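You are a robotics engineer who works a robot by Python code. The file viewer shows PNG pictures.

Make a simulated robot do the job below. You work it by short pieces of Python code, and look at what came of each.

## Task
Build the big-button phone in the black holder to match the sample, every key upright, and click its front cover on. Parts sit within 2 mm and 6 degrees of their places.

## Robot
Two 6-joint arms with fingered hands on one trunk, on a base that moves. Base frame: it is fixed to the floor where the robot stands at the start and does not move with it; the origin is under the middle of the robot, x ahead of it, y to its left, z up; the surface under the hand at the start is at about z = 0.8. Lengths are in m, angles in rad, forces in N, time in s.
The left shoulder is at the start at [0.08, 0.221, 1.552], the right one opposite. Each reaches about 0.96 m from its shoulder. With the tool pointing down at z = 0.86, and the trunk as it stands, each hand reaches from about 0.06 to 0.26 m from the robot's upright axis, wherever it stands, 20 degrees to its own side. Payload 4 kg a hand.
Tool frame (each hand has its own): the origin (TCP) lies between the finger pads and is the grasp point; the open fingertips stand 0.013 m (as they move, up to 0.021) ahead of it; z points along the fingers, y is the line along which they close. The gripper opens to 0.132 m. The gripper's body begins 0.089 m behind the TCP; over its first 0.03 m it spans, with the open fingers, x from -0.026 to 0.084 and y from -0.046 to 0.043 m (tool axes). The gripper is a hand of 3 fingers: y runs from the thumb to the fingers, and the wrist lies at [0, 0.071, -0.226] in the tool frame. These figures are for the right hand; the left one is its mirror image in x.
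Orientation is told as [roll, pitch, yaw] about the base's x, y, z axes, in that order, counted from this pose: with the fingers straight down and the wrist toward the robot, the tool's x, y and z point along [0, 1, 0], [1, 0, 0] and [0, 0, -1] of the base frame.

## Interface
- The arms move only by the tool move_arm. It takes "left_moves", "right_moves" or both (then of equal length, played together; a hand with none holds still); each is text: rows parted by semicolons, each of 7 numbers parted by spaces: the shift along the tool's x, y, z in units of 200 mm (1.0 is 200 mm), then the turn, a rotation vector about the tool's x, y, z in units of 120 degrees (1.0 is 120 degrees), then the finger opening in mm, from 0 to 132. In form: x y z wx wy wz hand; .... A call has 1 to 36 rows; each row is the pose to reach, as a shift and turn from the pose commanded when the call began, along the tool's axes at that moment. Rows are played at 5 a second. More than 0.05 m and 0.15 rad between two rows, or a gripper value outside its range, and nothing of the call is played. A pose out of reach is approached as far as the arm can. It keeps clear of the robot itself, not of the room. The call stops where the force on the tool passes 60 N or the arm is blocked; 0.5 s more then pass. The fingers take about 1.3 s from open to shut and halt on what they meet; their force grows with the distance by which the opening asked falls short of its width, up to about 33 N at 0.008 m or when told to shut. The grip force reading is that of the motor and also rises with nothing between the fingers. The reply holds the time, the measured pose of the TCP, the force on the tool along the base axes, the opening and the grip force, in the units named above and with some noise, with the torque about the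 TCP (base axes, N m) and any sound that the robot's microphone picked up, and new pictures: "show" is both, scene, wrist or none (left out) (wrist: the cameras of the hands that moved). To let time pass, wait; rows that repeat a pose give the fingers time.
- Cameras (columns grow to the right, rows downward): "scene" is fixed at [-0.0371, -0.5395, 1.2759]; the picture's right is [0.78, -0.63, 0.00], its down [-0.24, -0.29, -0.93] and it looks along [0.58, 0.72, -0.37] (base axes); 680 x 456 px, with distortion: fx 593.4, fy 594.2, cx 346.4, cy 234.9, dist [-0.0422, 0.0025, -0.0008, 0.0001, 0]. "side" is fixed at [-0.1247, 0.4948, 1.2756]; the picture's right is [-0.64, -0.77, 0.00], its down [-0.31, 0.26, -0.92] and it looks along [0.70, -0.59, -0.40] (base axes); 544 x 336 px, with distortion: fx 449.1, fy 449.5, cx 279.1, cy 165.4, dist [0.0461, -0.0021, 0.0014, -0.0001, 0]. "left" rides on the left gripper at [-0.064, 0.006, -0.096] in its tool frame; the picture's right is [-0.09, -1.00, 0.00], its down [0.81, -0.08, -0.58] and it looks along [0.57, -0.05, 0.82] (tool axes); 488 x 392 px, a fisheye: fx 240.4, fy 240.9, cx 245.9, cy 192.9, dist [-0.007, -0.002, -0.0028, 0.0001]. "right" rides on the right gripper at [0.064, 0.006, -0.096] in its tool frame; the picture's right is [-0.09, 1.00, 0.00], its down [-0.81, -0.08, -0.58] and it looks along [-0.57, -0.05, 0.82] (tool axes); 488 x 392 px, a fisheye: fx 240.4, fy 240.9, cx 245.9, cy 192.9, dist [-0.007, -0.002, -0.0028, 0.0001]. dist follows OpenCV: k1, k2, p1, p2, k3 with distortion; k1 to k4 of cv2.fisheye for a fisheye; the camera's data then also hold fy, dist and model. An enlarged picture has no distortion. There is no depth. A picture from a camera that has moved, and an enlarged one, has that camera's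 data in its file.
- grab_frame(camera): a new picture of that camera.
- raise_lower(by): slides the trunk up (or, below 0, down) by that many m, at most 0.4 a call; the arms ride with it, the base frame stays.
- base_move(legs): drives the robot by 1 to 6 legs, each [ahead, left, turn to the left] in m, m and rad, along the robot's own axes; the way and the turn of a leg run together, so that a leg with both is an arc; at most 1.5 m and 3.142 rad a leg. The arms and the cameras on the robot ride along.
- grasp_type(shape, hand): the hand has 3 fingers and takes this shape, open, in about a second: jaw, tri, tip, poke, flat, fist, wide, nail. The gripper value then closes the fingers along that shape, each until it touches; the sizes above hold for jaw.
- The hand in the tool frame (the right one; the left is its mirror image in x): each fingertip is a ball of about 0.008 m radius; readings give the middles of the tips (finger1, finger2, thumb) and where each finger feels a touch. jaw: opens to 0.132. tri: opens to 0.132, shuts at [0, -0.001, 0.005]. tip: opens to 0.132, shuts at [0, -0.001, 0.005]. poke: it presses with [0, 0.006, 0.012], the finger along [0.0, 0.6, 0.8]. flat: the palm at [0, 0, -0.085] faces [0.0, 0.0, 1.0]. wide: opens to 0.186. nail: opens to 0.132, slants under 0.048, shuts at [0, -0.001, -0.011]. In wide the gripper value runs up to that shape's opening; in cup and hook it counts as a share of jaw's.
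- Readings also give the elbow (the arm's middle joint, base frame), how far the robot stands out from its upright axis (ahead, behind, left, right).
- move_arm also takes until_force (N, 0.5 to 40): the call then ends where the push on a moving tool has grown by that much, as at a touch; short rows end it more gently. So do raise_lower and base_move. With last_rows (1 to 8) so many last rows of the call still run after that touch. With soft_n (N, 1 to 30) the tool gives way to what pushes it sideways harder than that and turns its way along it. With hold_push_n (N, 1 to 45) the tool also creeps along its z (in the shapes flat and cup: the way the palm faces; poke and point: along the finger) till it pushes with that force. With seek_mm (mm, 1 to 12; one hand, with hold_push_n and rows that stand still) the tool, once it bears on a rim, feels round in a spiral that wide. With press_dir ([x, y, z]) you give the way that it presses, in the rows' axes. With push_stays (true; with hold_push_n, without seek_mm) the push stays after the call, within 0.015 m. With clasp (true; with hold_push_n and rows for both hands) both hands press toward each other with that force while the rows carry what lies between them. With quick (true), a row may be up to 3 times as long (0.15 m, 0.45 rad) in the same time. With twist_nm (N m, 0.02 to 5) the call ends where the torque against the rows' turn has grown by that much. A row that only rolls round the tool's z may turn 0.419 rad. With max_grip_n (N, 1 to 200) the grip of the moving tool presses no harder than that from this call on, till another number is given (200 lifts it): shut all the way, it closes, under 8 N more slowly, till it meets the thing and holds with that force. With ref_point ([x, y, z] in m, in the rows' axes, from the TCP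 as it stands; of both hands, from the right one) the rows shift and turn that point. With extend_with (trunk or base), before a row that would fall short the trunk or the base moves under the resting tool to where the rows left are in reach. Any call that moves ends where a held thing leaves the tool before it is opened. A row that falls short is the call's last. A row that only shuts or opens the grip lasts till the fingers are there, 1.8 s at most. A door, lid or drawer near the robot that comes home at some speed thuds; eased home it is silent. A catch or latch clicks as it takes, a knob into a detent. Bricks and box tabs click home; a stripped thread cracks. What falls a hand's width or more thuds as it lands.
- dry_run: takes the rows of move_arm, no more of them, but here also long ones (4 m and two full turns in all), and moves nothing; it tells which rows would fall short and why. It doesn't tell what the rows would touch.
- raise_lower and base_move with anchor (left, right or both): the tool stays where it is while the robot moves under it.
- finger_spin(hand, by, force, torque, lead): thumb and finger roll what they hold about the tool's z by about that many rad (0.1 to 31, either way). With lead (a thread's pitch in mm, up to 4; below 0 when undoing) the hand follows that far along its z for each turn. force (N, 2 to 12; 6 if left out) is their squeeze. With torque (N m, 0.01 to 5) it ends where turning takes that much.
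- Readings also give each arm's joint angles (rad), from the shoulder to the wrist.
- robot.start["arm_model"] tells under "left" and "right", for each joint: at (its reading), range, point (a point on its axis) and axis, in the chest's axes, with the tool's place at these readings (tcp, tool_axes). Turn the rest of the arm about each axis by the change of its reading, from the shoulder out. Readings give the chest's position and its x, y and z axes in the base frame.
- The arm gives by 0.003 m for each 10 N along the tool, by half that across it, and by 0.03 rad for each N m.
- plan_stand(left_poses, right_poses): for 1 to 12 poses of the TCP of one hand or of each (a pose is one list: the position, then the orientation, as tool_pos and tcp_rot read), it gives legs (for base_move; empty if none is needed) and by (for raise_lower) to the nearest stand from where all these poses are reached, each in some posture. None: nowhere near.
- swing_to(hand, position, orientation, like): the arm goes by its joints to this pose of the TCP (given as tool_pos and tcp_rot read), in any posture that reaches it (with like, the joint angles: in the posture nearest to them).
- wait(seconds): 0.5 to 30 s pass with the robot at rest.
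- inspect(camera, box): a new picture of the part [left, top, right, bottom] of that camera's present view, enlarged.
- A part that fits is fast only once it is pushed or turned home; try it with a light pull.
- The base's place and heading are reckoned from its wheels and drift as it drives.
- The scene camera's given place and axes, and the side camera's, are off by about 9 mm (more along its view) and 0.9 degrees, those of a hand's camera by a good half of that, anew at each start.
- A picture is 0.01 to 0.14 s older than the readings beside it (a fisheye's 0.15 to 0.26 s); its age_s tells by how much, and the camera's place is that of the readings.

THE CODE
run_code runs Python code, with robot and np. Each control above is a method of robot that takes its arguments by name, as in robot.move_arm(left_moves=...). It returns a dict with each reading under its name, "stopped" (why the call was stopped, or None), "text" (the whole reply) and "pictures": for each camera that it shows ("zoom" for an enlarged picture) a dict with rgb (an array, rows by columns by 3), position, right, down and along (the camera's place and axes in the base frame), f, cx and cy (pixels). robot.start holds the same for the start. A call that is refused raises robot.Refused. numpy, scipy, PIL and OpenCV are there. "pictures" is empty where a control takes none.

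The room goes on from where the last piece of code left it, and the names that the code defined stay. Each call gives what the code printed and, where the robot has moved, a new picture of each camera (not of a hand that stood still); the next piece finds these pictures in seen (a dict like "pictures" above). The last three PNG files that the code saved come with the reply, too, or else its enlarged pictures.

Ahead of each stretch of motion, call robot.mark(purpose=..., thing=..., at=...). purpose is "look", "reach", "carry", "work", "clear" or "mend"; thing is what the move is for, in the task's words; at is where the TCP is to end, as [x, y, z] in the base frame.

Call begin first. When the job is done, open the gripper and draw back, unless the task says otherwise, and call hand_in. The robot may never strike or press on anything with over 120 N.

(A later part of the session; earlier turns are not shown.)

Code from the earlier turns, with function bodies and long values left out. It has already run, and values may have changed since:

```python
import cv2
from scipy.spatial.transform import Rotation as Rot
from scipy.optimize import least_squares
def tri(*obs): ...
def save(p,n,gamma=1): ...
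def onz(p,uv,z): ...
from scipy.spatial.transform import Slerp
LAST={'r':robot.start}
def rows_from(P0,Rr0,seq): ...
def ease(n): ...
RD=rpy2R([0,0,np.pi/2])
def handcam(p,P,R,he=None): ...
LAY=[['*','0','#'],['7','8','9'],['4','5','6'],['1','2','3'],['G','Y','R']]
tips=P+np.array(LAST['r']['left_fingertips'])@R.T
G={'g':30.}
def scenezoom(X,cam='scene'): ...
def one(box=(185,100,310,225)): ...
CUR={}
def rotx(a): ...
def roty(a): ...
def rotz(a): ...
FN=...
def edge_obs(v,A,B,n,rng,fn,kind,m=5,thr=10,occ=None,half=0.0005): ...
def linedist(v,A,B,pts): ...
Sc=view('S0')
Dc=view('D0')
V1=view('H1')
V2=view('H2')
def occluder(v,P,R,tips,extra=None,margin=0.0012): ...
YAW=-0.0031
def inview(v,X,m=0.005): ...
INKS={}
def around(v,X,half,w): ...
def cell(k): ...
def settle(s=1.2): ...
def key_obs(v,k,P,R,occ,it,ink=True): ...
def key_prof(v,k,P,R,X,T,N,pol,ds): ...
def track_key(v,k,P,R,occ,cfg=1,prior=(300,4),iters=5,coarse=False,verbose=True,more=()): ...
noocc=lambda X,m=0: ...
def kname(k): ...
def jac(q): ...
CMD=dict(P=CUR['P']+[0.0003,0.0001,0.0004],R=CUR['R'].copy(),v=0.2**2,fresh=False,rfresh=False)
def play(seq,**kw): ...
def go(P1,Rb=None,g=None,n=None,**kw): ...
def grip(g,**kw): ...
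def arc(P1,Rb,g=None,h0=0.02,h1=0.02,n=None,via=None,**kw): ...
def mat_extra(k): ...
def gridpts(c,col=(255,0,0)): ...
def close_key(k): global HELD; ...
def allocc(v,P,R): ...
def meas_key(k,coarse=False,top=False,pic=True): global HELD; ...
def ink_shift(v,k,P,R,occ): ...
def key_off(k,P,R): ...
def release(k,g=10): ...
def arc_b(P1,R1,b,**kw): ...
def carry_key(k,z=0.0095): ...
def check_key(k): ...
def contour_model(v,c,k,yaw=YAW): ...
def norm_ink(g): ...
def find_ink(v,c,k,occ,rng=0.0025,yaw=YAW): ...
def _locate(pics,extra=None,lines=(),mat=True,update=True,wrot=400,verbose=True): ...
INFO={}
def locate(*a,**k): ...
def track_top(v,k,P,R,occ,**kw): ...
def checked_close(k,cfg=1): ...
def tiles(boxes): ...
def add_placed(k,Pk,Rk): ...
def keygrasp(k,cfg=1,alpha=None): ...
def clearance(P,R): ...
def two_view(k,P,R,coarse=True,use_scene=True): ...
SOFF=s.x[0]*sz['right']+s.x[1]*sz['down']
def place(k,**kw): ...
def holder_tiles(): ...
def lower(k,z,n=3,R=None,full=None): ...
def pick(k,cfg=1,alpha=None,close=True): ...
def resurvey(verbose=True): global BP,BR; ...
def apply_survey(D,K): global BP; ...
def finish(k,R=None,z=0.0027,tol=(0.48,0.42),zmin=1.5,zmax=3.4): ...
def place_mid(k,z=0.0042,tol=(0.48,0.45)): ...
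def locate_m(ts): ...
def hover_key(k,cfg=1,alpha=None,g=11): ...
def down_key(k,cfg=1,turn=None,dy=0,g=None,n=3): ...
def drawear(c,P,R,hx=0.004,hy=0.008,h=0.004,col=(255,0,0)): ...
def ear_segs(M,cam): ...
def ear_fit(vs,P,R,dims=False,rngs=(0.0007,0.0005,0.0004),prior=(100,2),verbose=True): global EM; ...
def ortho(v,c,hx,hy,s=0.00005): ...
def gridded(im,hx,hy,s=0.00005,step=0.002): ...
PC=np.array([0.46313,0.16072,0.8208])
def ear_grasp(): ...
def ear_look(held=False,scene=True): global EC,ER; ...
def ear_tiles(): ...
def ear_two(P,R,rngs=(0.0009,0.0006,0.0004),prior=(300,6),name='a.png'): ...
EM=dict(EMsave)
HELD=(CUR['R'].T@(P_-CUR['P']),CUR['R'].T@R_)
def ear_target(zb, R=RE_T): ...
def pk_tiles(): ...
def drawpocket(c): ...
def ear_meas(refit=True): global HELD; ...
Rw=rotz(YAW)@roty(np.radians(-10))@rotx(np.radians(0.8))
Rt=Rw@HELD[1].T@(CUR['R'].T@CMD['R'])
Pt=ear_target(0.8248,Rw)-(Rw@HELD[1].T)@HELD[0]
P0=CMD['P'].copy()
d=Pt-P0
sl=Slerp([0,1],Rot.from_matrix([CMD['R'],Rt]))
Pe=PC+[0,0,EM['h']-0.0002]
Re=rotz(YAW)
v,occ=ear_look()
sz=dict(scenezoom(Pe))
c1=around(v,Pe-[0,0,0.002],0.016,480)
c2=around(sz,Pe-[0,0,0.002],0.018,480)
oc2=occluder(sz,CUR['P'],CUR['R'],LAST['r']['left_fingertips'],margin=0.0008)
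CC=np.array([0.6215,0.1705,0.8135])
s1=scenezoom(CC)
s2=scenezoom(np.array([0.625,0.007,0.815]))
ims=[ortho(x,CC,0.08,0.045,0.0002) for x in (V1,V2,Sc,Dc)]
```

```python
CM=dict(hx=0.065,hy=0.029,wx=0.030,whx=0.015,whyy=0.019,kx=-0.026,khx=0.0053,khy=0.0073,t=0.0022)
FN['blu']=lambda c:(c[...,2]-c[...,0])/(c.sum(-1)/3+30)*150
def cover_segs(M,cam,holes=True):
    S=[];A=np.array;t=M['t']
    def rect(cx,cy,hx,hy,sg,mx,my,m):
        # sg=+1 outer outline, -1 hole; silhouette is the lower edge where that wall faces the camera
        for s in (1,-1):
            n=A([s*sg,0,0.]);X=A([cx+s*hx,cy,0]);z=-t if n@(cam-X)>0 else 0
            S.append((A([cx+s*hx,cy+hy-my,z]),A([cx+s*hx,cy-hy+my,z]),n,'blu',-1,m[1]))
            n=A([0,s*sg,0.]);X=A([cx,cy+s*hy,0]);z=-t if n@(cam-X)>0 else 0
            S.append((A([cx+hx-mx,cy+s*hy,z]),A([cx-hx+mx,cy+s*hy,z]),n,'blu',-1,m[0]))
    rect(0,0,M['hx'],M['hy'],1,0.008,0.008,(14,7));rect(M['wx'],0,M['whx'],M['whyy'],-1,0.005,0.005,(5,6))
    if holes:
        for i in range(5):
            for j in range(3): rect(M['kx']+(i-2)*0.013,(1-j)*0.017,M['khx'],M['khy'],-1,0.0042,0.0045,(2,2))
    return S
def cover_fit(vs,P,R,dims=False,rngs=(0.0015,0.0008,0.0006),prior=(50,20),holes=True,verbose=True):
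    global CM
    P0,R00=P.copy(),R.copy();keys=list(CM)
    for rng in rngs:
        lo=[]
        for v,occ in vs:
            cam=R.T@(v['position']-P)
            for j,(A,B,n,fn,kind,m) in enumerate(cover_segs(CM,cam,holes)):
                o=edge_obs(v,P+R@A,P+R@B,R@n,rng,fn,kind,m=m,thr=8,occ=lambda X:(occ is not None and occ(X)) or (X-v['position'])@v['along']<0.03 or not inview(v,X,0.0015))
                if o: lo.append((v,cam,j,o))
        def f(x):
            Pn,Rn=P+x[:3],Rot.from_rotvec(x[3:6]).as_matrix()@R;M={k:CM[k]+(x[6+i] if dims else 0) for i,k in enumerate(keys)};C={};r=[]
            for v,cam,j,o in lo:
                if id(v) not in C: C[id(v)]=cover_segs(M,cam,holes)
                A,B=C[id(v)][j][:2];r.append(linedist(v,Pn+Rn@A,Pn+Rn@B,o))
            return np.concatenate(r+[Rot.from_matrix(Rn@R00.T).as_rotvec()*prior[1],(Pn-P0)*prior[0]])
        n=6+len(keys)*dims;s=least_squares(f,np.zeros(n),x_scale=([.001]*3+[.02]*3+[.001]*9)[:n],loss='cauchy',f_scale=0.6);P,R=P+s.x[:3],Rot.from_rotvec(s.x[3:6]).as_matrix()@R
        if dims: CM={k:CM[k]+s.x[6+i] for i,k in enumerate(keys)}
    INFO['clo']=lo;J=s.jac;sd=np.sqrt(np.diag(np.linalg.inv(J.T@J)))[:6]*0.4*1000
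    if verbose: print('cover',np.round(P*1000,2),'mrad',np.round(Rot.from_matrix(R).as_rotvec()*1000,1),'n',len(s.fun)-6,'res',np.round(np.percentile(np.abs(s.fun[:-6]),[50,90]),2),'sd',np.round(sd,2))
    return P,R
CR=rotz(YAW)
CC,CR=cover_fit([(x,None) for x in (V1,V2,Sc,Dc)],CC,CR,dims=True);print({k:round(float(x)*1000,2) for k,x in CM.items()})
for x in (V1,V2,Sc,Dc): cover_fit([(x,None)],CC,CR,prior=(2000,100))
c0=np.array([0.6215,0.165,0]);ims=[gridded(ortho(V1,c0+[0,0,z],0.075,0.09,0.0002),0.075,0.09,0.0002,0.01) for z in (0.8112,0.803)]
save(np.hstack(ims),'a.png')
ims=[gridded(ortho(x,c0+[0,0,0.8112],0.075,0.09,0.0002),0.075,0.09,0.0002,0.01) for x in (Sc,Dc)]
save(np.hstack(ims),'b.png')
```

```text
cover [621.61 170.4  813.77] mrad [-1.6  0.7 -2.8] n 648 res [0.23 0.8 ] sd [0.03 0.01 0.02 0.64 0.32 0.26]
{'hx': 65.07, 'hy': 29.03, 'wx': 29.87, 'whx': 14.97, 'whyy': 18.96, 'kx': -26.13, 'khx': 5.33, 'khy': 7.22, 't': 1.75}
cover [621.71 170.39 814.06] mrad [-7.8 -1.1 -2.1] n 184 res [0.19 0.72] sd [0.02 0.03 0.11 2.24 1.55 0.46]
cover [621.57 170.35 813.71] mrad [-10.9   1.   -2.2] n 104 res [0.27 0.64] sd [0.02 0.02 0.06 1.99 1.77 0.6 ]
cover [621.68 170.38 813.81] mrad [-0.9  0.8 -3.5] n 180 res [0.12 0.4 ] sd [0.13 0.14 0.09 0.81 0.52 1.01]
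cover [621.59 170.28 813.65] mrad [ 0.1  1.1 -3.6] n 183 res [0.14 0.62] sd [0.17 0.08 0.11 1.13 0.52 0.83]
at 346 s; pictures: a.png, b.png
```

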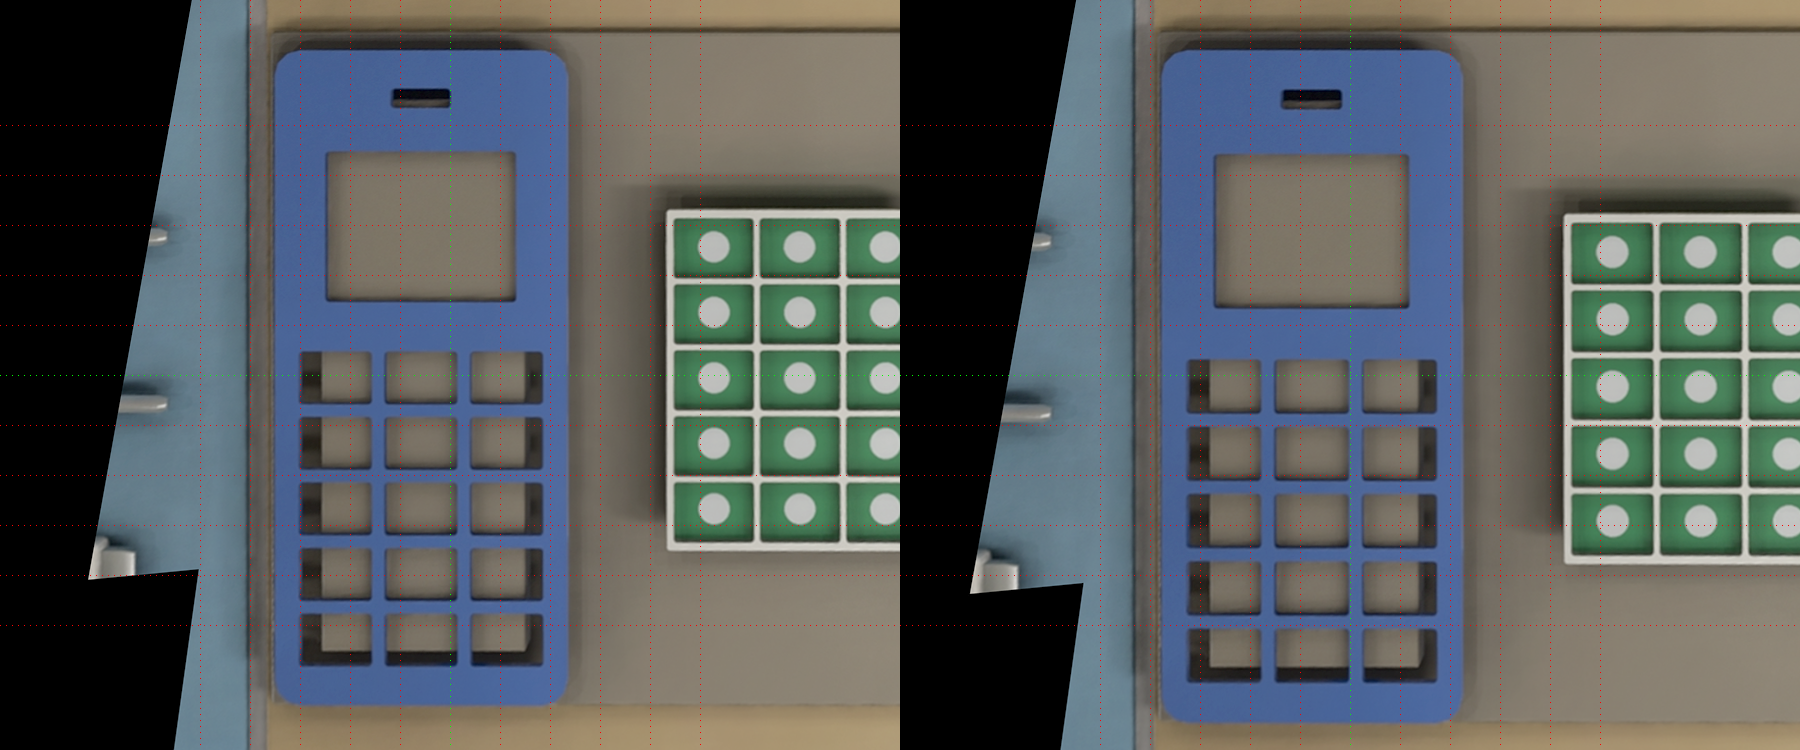

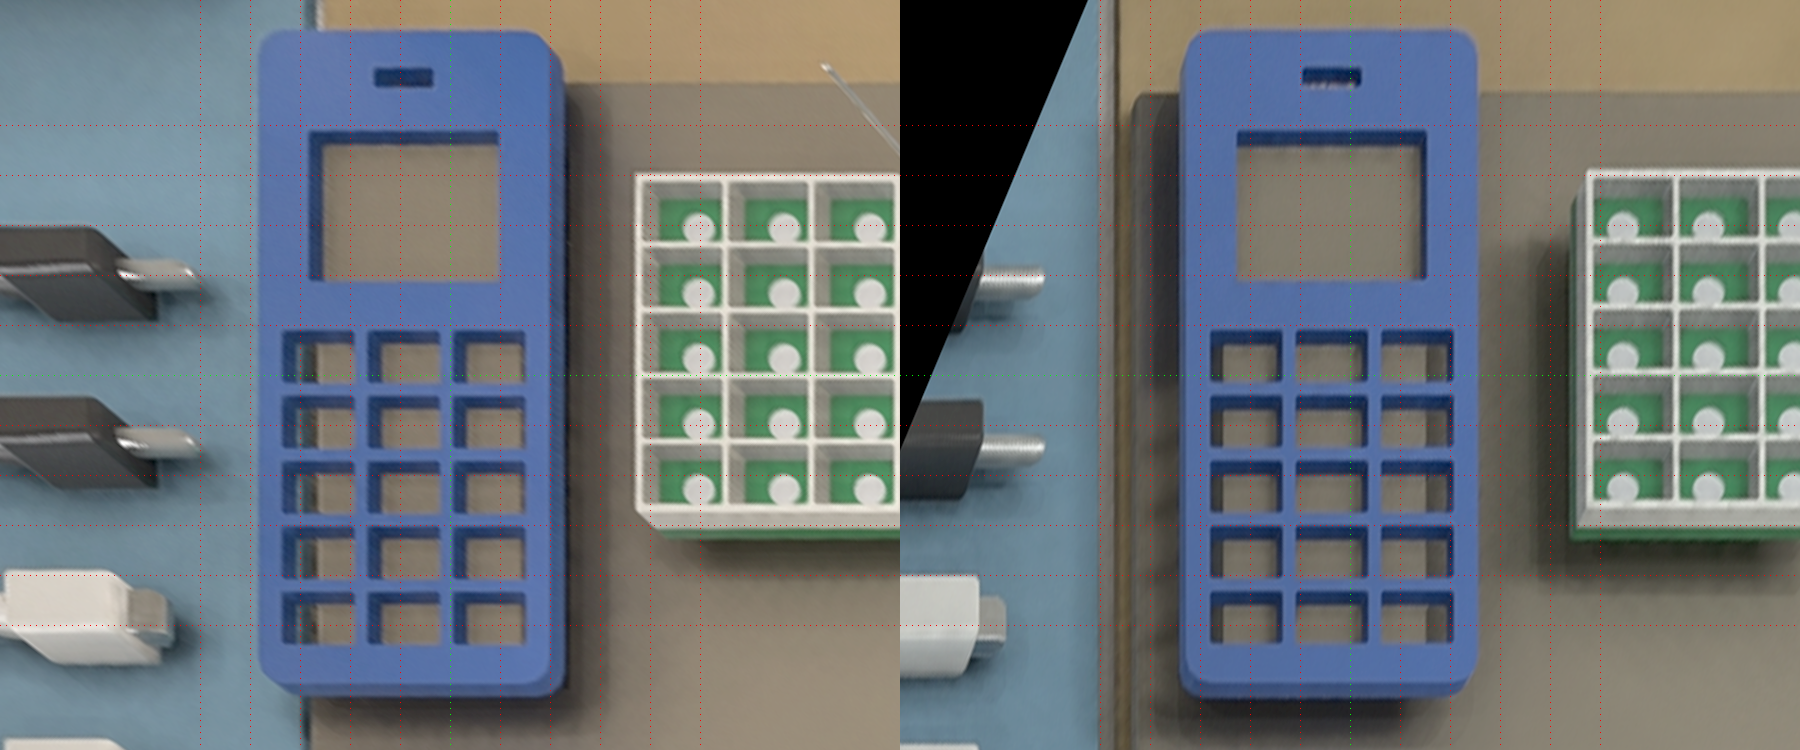

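```python
s1c=dict(s1);s1c['position']=s1['position']+SOFF
print('riser',[np.round(onz(s1c,np.array(u,float),0.8118)*1000,1) for u in[(415,325),(528,280),(618,322),(504,372)]])
CR=rotz(-0.0028);Rg=CR@RD
Pg=CC+CR@[0.006,0.0005,0.0048]
d=robot.dry_run(left_moves=rows_from(CMD['P'],CMD['R'],[(Pg+[0,0,0.02],Rg,57),(Pg,Rg,57)]));print(d['text'][:400])
robot.mark(purpose='reach',thing='front cover',at=[float(a) for a in Pg])
arc(Pg+[0,0,0.020],Rg,g=57,h0=0.04,h1=0.012);settle()
print(LAST['r']['text'])
```

```text
riser [array([598.7, 113.6, 811.8]), array([644. , 112.5, 811.8]), array([644.4,  76.7, 811.8]), array([597.8,  76.7, 811.8])]
every row is in reach
left fingertips at the last pose, as now bent (base frame): [[0.64, 0.186, 0.828], [0.616, 0.182, 0.829], [0.628, 0.155, 0.83]]
t: 350.5
left_tool_pos: [0.628, 0.1708, 0.8372]
left_tcp_rot: [0.001, 0.006, 1.564]
left_wrist_force: [0.4, -0.3, 0.3]
left_mean force: [0.1, 0.1, -0.11]
left_torque: [0.02, 0.04, 0.01]
left_grip_width: 0.0574
left_gripper_force: 0.0
left_shape: nail
left_fingertips: [[-0.0124, 0.0363, -0.0047], [0.0126, 0.0375, -0.0042], [0.0, -0.038, -0.0054]]
left_joint angles: [0.04, 0.476, 0.0, 1.028, 0.703, -1.548, 1.491]
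left_elbow: [0.2843, 0.2303, 1.1292]
right_tool_pos: [0.6584, -0.1776, 0.901]
right_tcp_rot: [0.001, 0.003, -0.001]
right_wrist_force: [-0.1, 1.0, 0.2]
right_mean force: [-0.02, 0.06, 0.02]
right_torque: [0.0, 0.0, 0.01]
right_grip_width: 0.0315
right_gripper_force: 0.0
right_shape: jaw
right_fingertips: [[0.0118, 0.023, 0.0039], [-0.0115, 0.0233, 0.005], [-0.0007, -0.0237, 0.0039]]
right_joint angles: [-0.066, 0.941, 0.0, 0.377, 0.047, -2.014, 0.07]
right_elbow: [0.4028, -0.1983, 1.2514]
trunk travel left (down, up): [-0.694, 0.146]
robot x, y, heading: [0.0021, 0.0017, -0.003]
stands out: [0.787, 0.29, 0.3, 0.297]
chest position: [0.0058, 0.0015, 1.4406]
chest axes: [[1.0, 0.0, -0.0036], [0.0, 1.0, -0.0001], [0.0036, 0.0001, 1.0]]
at 351 s; pictures: scene, left, side
```

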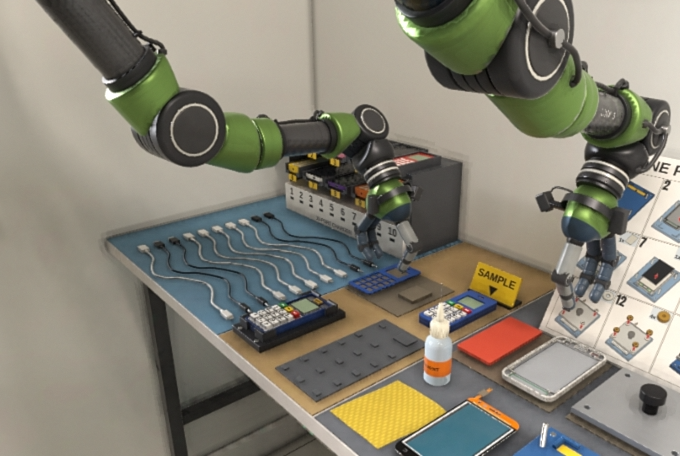

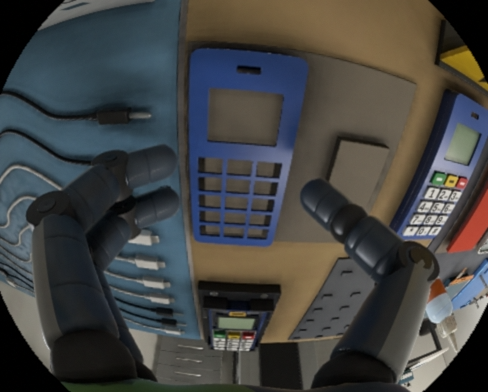

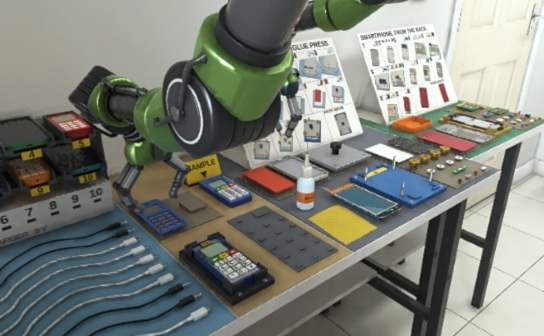

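```python
X0=np.array([0.408,0.161,0.827])
def mosaic2(cam,Xs,half=0.03,w=600):
    out=[]
    for X in Xs:
        z=scenezoom(X,cam);out.append(z['rgb'])
    return np.hstack(out)
save(mosaic2('scene',[X0+[-0.02,0,0],X0+[0.03,0,0]]),'a.png',0.7)
save(cv2.resize(mosaic2('side',[X0+[-0.015,0,0],X0+[0.03,0,0]]),None,fx=1.5,fy=1.5,interpolation=cv2.INTER_CUBIC),'b.png',0.7)
def cov_tiles(): return [one((185,35,315,165)),one((170,135,300,265))]
ts=cov_tiles()+[one((385,150,488,253)),one((280,235,400,355)),one((190,275,280,365))]
locate(ts,lines=('mat',))
vs=[handcam(p,CUR['P'],CUR['R']) for p in ts[:2]];tips=LAST['r']['left_fingertips']
CH=vs
Pc,Rc=cover_fit([(v,occluder(v,CUR['P'],CUR['R'],tips)) for v in vs],CC,CR);print(CC)
cover_fit([(v,occluder(v,CUR['P'],CUR['R'],tips)) for v in vs]+[(x,None) for x in (Sc,Dc)],CC,CR,dims=True);print({k:round(float(x)*1000,2) for k,x in CM.items()})
save(np.hstack([v['rgb'] for v in vs]),'c.png',0.7)
```

```text
Traceback (most recent call last):
  File "code134", line 11, in <module>
    locate(ts,lines=('mat',))
    ~~~~~~^^^^^^^^^^^^^^^^^^^
  File "code84", line 66, in locate
    P,R=_locate(*a,**k);e=P-CMD['P'];er=Rot.from_matrix(R@CMD['R'].T).as_rotvec()
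        ~~~~~~~^^^^^^^^
  File "code84", line 61, in _locate
    assert len(po)+len(lo)>=4 and np.linalg.norm(P-Pr)<0.004 and np.abs(dr).max()<0.006 and sd.max()<0.2,'locate unreliable '+INFO['txt']
           ^^^^^^^^^^^^^^^^^^^^^^^^^^^^^^^^^^^^^^^^^^^^^^^^^^^^^^^^^^^^^^^^^^^^^^^^^^^^^^^^^^^^^^^^^^^^^
AssertionError: locate unreliable G e1 res [0.01 0.12] sd [0.36 0.93 0.74] drot [-0.  0.  0.]
at 351 s; pictures: a.png, b.png
```

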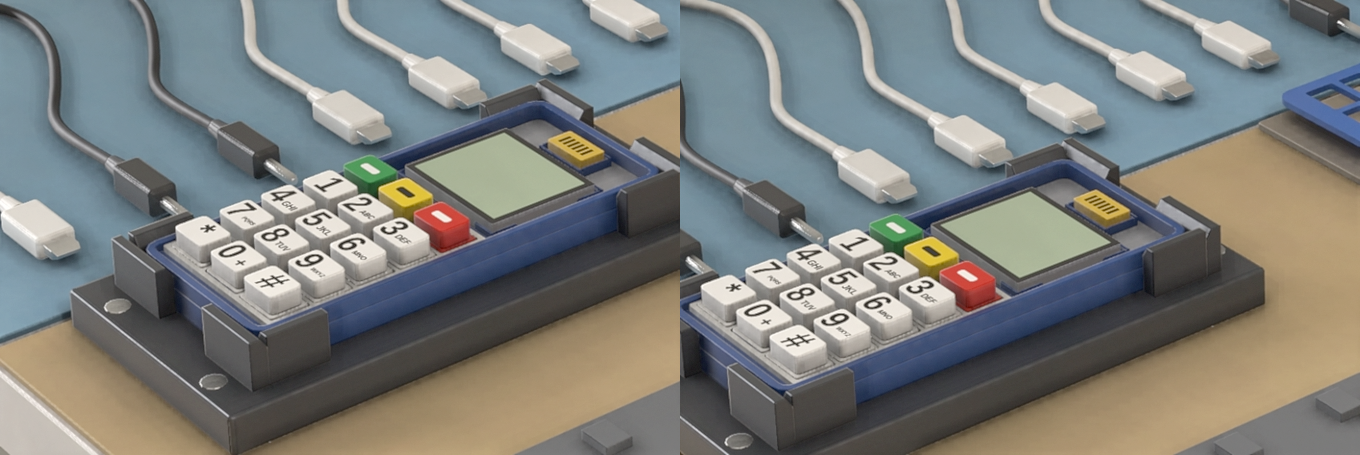

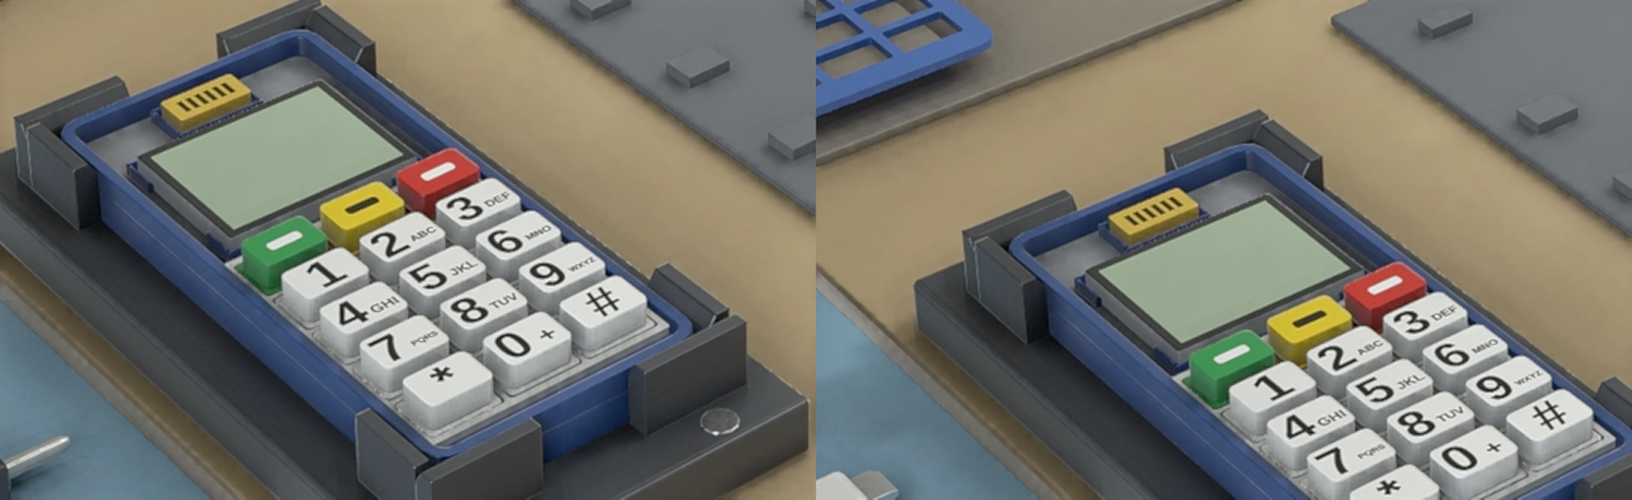

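```python
sA=dict(scenezoom(np.array([0.382,0.161,0.83])));sA['position']=sA['position']+SOFF
dA=scenezoom(np.array([0.382,0.161,0.83]),'side')
nocc=lambda X,m=0:False
KP={}
for row in LAY[::-1]:
    s=''
    for k in row:
        c=cell(k)[0];u1=find_ink(sA,c,k,nocc,0.002);u2=find_ink(dA,c,k,nocc,0.002)
        if u1 is None or u2 is None: s+=' %s: -- (%s,%s)'%(k,u1 is not None,u2 is not None);continue
        X,e=tri((sA,u1),(dA,u2));KP[k]=X;s+='  %s: %s e%.2f'%(k,np.round((X-c)*1000,2),e[0]*1000)
    print(s)
SK=np.mean([INKS[n][0] for n in INKS if n[0]!='P'],0);print(SK,[n for n in INKS if n[0]!='P'])
dS=scenezoom(SK,'side')
save(np.hstack([ortho(dA,np.array([0.382,0.161,0.8305]),0.04,0.032,0.0001),ortho(dS,SK,0.04,0.032,0.0001)]),'a.png')
```

```text
G: [-0.41  0.58 -0.13] e0.15  Y: [-0.43  0.48 -0.13] e0.14  R: [-0.6   0.32 -0.09] e0.13
  1: [-0.41  0.29 -0.14] e0.16  2: [-0.39  0.27 -0.11] e0.14  3: [-0.42  0.27 -0.09] e0.14
  4: [-0.37  0.6  -0.13] e0.15  5: [-0.5   0.46 -0.12] e0.15  6: [-0.6   0.57 -0.09] e0.14
  7: [ 0.03  0.9  -0.12] e0.16  8: [-0.15  0.52 -0.12] e0.15  9: [-0.5   0.26 -0.09] e0.16
  *: [-0.45  0.75 -0.14] e0.16  0: [-0.23  0.35 -0.12] e0.16  #: [-0.46  0.7  -0.09] e0.15
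[0.6059 0.0072 0.8185] ['S*', 'S0', 'S#', 'S7', 'S8', 'S9', 'S4', 'S5', 'S6', 'S1', 'S2', 'S3', 'SG', 'SY', 'SR']
at 351 s; pictures: a.png
```

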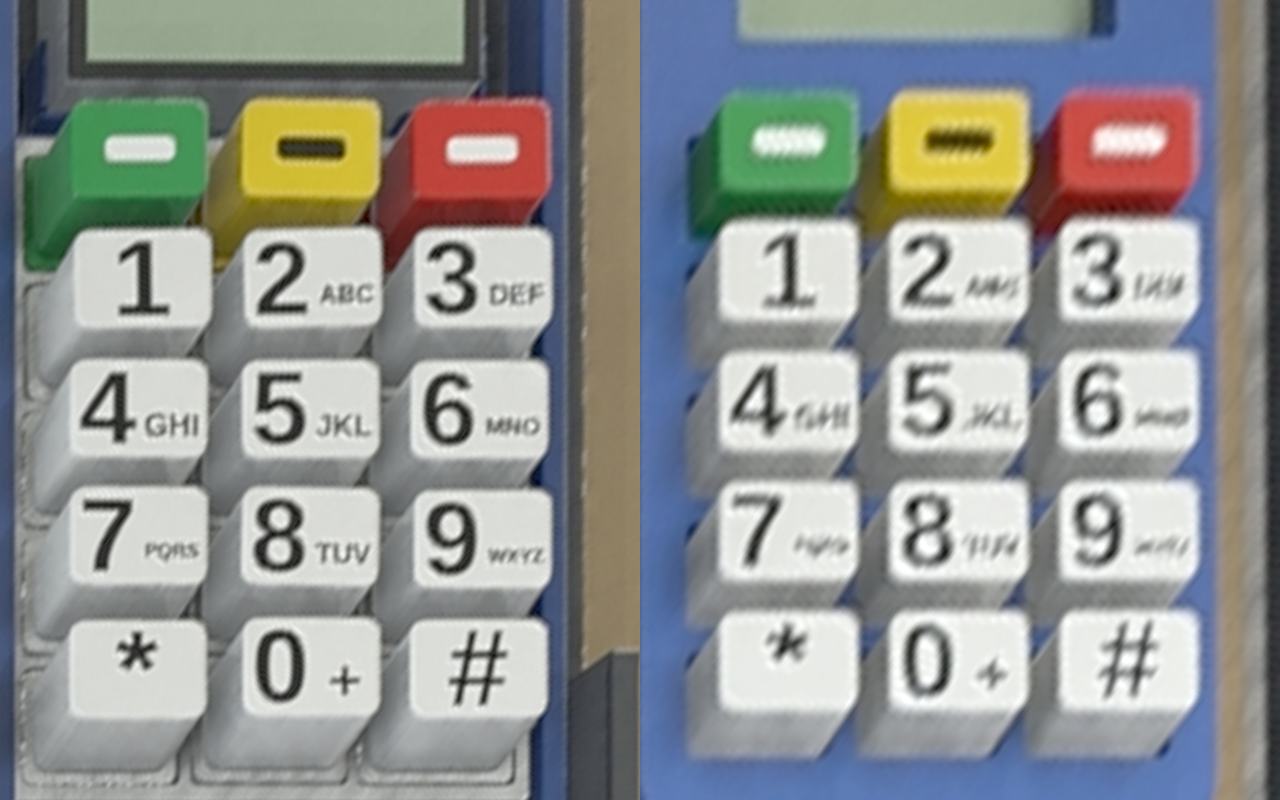

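```python
def rel_cover(P,R,ts=None,prior=(50,20),dims=False,name='c.png'):
    ts=ts or cov_tiles();vs=[handcam(p,CUR['P'],CUR['R']) for p in ts];tips=LAST['r']['left_fingertips']
    Pc,Rc=cover_fit([(v,jawocc(v)) for v in vs],P,R,prior=prior,dims=dims)
    ims=[]
    for v in vs:
        im=np.ascontiguousarray((255*(v['rgb']/255.)**.7).astype(np.uint8))
        for vv,cam,j,o in INFO['clo']:
            if vv is v:
                for u in o: cv2.circle(im,tuple(np.round(u).astype(int)),1,(255,0,0),-1)
        ims.append(im)
    save(np.hstack(ims),name);return Pc,Rc
def jawocc(v,margin=0.001):
    tips=np.array(LAST['r']['left_fingertips']);pts=[];rad=[]
    if LAST['r']['left_shape']=='nail': return occluder(v,CUR['P'],CUR['R'],tips)
    for i,t in enumerate(tips):
        sg=1 if i<2 else -1
        ch=[t,t+[0,sg*0.004,-0.028],t+[0,sg*0.016,-0.056]]
        for a,b in zip(ch[:-1],ch[1:]):
            for s in np.linspace(0,1,8): pts.append(a+(b-a)*s);rad.append(0.0085+min(0.0045,np.linalg.norm(a+(b-a)*s-t)*0.13))
    W=CUR['P']+np.array(pts)@CUR['R'].T-v['position'];rad=np.array(rad)+margin
    def occ(X,m=0):
        d=X-v['position'];d=d/np.linalg.norm(d);return bool((np.linalg.norm(np.cross(W,d),axis=1)<rad+m).any())
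    return occ
Pc,Rc=rel_cover(CC,CR);print('hand error',np.round((CC-Pc)*1000,2))
robot.mark(purpose='reach',thing='front cover',at=[float(a) for a in Pg])
r=robot.grasp_type(shape='jaw',hand='left');LAST['r']=r;print(r['left_grip_width'],r['left_fingertips'],r['left_tool_pos'],r['stopped']);G['g']=132
```

```text
cover [622.26 170.75 814.32] mrad [ 1.7 -3.8 -0. ] n 200 res [0.22 0.9 ] sd [0.02 0.01 0.04 1.58 0.6  0.29]
hand error [-0.65 -0.35 -0.55]
0.1302 [[-0.012, 0.074, 0.0058], [0.0118, 0.0735, 0.0049], [-0.0003, -0.0728, 0.0051]] [0.628, 0.1708, 0.8372] None
at 351 s; pictures: scene, left, side, c.png
```

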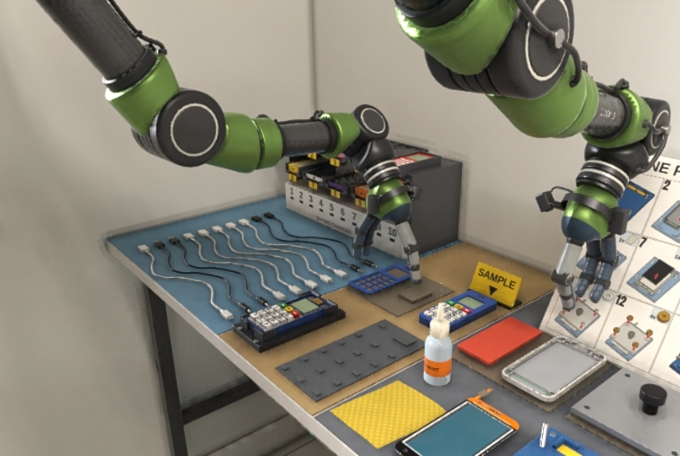

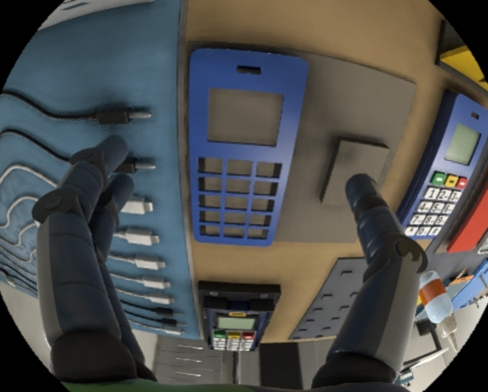

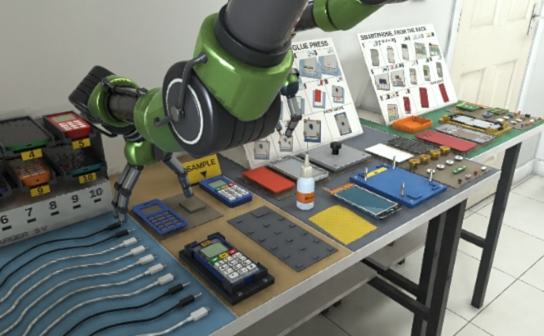

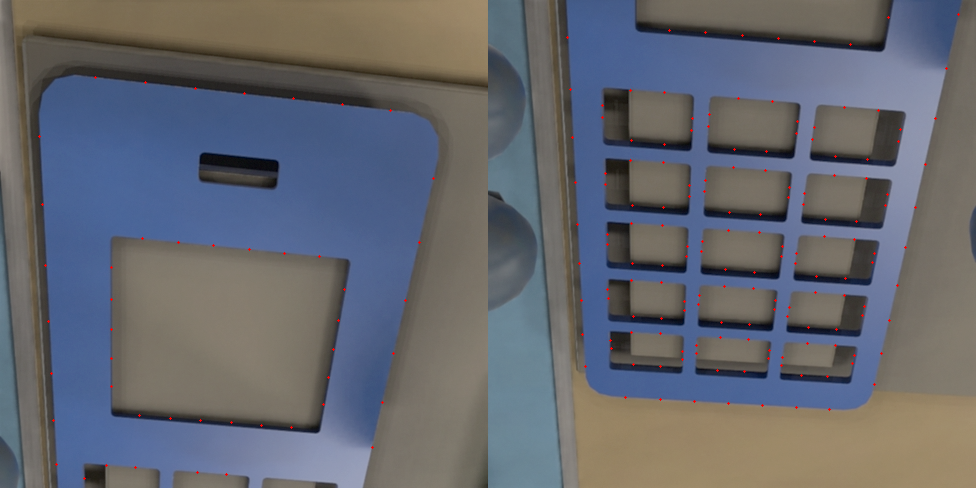

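```python
FN['b']=lambda c:c[...,2]*1.5
def cover_segs(M,cam,holes=True):
    S=[];A=np.array
    def rect(cx,cy,hx,hy,sg,mx,my,m):
        for s in (1,-1):
            for n,X,D,mm in((A([s*sg,0,0.]),A([cx+s*hx,cy,0]),A([0,hy-my,0]),m[1]),(A([0,s*sg,0.]),A([cx,cy+s*hy,0]),A([hx-mx,0,0]),m[0])):
                g=n@(cam-X)/cam[2]
                if g>0.2: S.append((X+D,X-D,n,'b',-1,mm))
                else: S.append((X+D-[0,0,M['t']*(g>0)],X-D-[0,0,M['t']*(g>0)],n,'blu',-1,mm))
    rect(0,0,M['hx'],M['hy'],1,0.008,0.008,(14,7));rect(M['wx'],0,M['whx'],M['whyy'],-1,0.005,0.005,(5,6))
    if holes:
        for i in range(5):
            for j in range(3): rect(M['kx']+(i-2)*0.013,(1-j)*0.017,M['khx'],M['khy'],-1,0.0036,0.0045,(2,2))
    return S
CM['t']=0.002
settle(0.5)
Pc,Rc=rel_cover(CC,CR,rngs=None) if False else rel_cover(CC,CR)
CMold=dict(CM);Pc2,Rc2=rel_cover(Pc,Rc,dims=True,prior=(50,20));print({k:round(float(x)*1000,2) for k,x in CM.items()});CM=CMold
err=CC-Pc;print(err*1000)
CMD['P']=CMD['P']+err;CUR['P']=CUR['P']+err;CMD['fresh']=False
Pg=CC+CR@[0.006,0.0003,0.0054];P0=CMD['P'].copy();d=Pg-P0;print(d*1000)
robot.mark(purpose='reach',thing='front cover',at=[float(a) for a in Pg])
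play([(P0+d*[min(1,3*s),min(1,3*s),s],CMD['R'],g) for s,g in zip([0.03,0.12,0.28,0.52,0.78,0.95,1],[110,88,68,66,66,66,66])]);settle()
print(LAST['r']['left_mean force'],LAST['r']['left_fingertips'],LAST['r'].get('left_touch'))
Pc,Rc=rel_cover(CC,CR);print('cover in tool',np.round(CUR['R'].T@(Pc-CUR['P'])*1000,2))
save(scenezoom(CC),'a.png',0.7)
```

```text
cover [622.31 170.74 814.38] mrad [ 1.4 -4.2 -0.2] n 200 res [0.23 0.75] sd [0.03 0.01 0.04 1.67 0.66 0.29]
cover [622.23 170.74 814.51] mrad [ 2.4 -4.2 -0.3] n 200 res [0.1  0.35] sd [0.04 0.01 0.11 1.16 1.06 0.29]
{'hx': 64.91, 'hy': 29.02, 'wx': 30.01, 'whx': 14.91, 'whyy': 18.92, 'kx': -25.93, 'khx': 5.23, 'khy': 7.21, 't': 1.72}
[-0.7019 -0.3414 -0.6133]
[  0.7014   0.1414 -18.7867]
[-0.05, 0.19, 0.45] [[-0.0115, 0.0416, 0.0052], [0.0119, 0.0411, 0.0057], [-0.0001, -0.0422, 0.0041]] None
cover [620.46 171.36 813.38] mrad [ 1.1 -3.6  0.2] n 183 res [0.26 0.8 ] sd [0.02 0.01 0.04 1.33 0.6  0.28]
cover in tool [7.15 0.66 5.79]
at 356 s; pictures: scene, left, side, c.png, a.png
```

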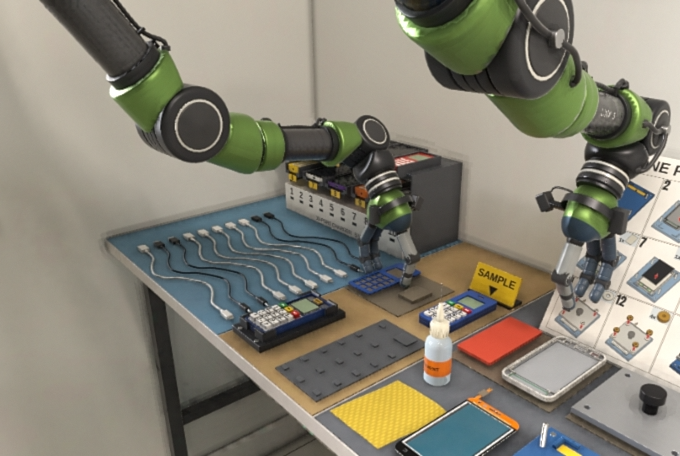

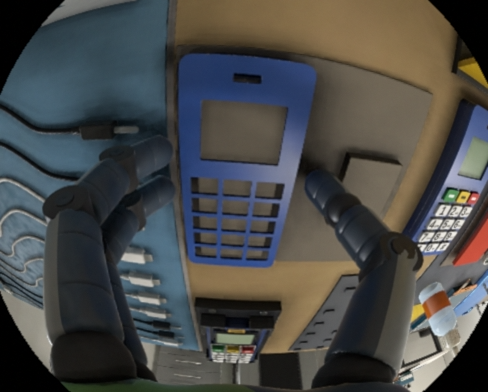

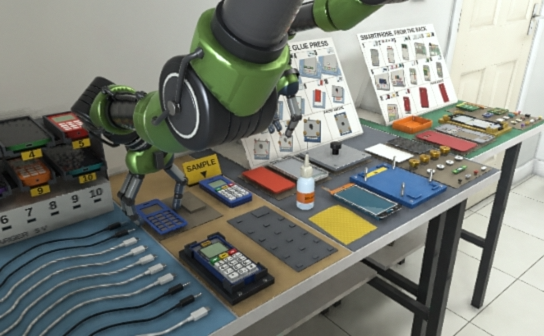

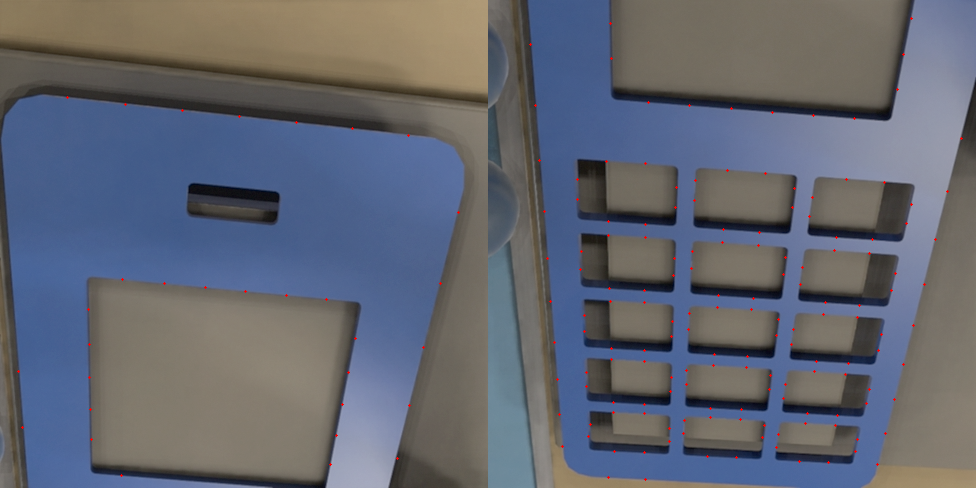

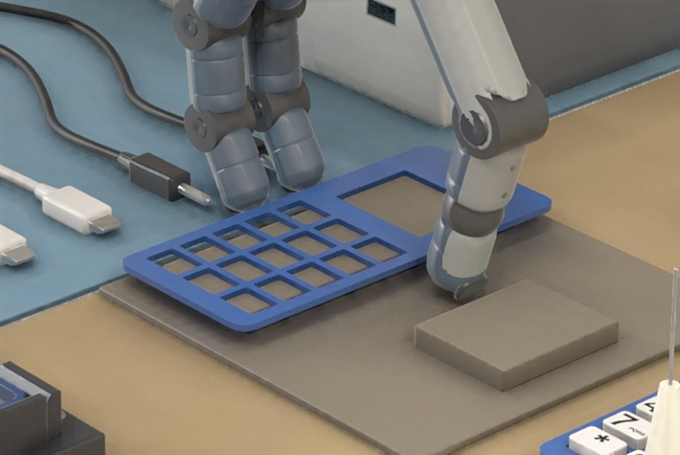

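```python
grip(50,max_grip_n=6);settle(0.6);r=LAST['r'];print('tips',r['left_fingertips'],'touch',r.get('left_touch'),'F',r['left_mean force'],r['left_gripper_force'],r['left_grip_width'])
CM.update(hx=0.06497,hy=0.02902,wx=0.03,whx=0.01493,whyy=0.01893,kx=-0.02597,khx=0.00524,khy=0.00722,t=0.0018)
def cov_tiles(): return [one((175,45,325,195)),one((170,145,305,280))]
Pc,Rc=rel_cover(Pc,Rc);HELD=(CUR['R'].T@(Pc-CUR['P']),CUR['R'].T@Rc);print('cover in tool',np.round(HELD[0]*1000,2))
save(scenezoom(CC),'a.png',0.7)
```

```text
tips [[-0.0118, 0.0349, 0.0052], [0.0123, 0.0355, 0.0057], [0.0005, -0.0348, 0.0038]] touch [[-0.0103, 0.0288, 0.0084], [0.012, 0.0286, 0.0083], [0.0009, -0.0288, 0.0078]] F [-0.01, 0.61, 1.82] 4.8 0.0528
cover [620.21 170.4  812.62] mrad [  5.7  -2.9 -11.6] n 205 res [0.14 0.51] sd [0.02 0.01 0.03 0.98 0.48 0.26]
cover in tool [ 7.4  -0.31  6.55]
at 358 s; pictures: scene, left, side, c.png, a.png
```

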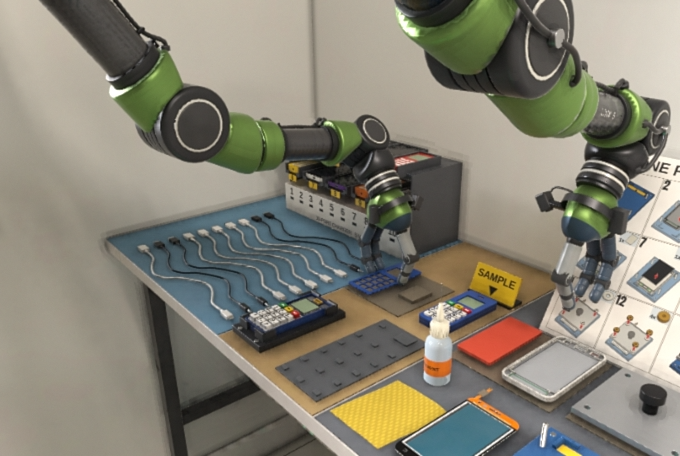

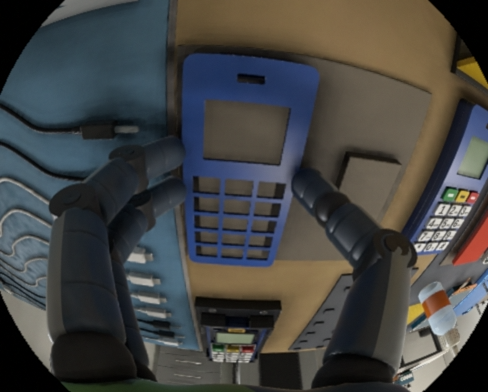

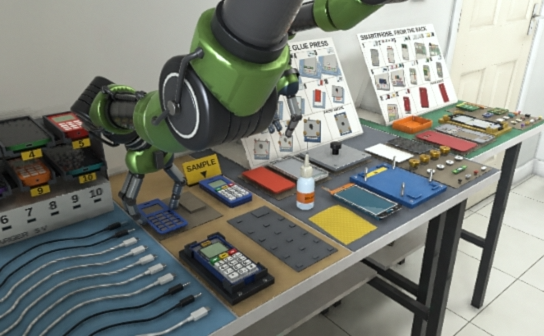

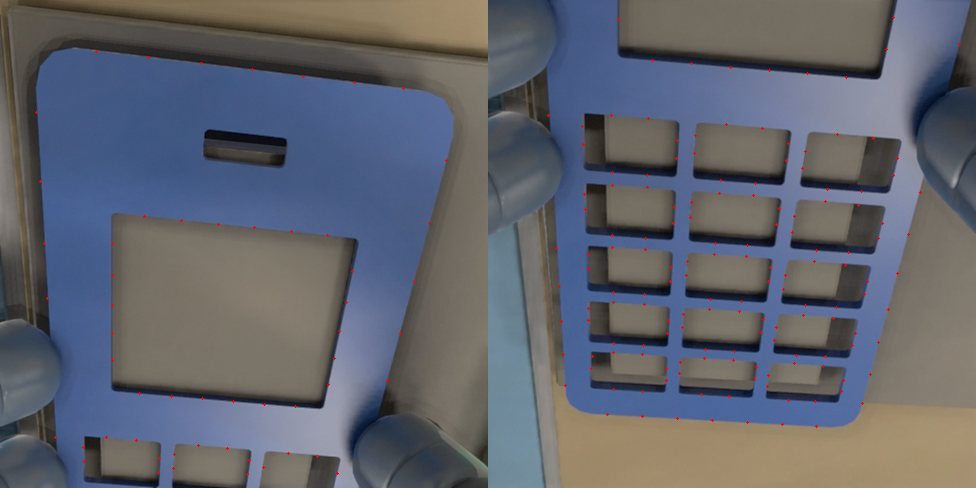

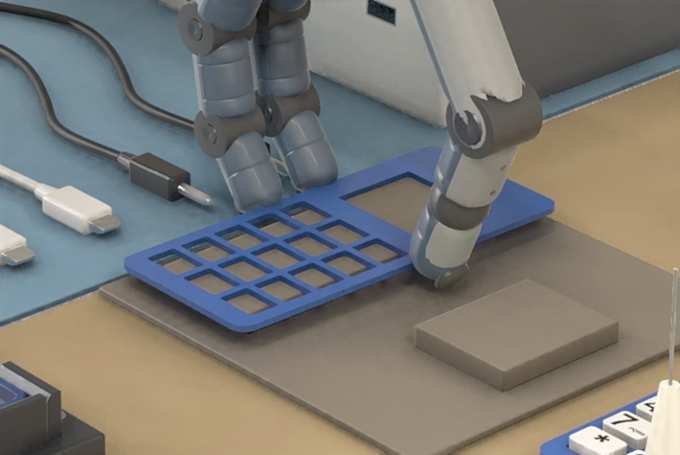

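```python
P0=CMD['P'].copy();P1=P0+[0,0,-0.0020]
robot.mark(purpose='mend',thing='front cover',at=[float(a) for a in P1])
play([(P0,CMD['R'],62),(P0+[0,0,-0.001],CMD['R'],62),(P1,CMD['R'],62),(P1,CMD['R'],62),(P1,CMD['R'],50)],max_grip_n=6);settle(0.6)
r=LAST['r'];print('tips',r['left_fingertips'],'touch',r.get('left_touch'),'F',r['left_mean force'],r['left_gripper_force'],r['left_grip_width'])
Pc,Rc=rel_cover(Pc,Rc);HELD=(CUR['R'].T@(Pc-CUR['P']),CUR['R'].T@Rc);print('cover in tool',np.round(HELD[0]*1000,2))
save(scenezoom(CC),'a.png',0.7)
```

```text
tips [[-0.0118, 0.0349, 0.0052], [0.0124, 0.0352, 0.0059], [-0.0001, -0.0354, 0.0034]] touch [[-0.0114, 0.0287, 0.0046], [0.012, 0.0288, 0.0049], [0.0003, -0.0293, 0.006]] F [0.18, 0.18, 0.31] 5.7 0.0544
cover [620.06 170.33 813.42] mrad [ 13.5  -2.8 -10.5] n 199 res [0.16 0.76] sd [0.02 0.01 0.03 0.96 0.47 0.26]
cover in tool [ 7.55 -0.37  3.75]
at 361 s; pictures: scene, side, c.png, a.png
```

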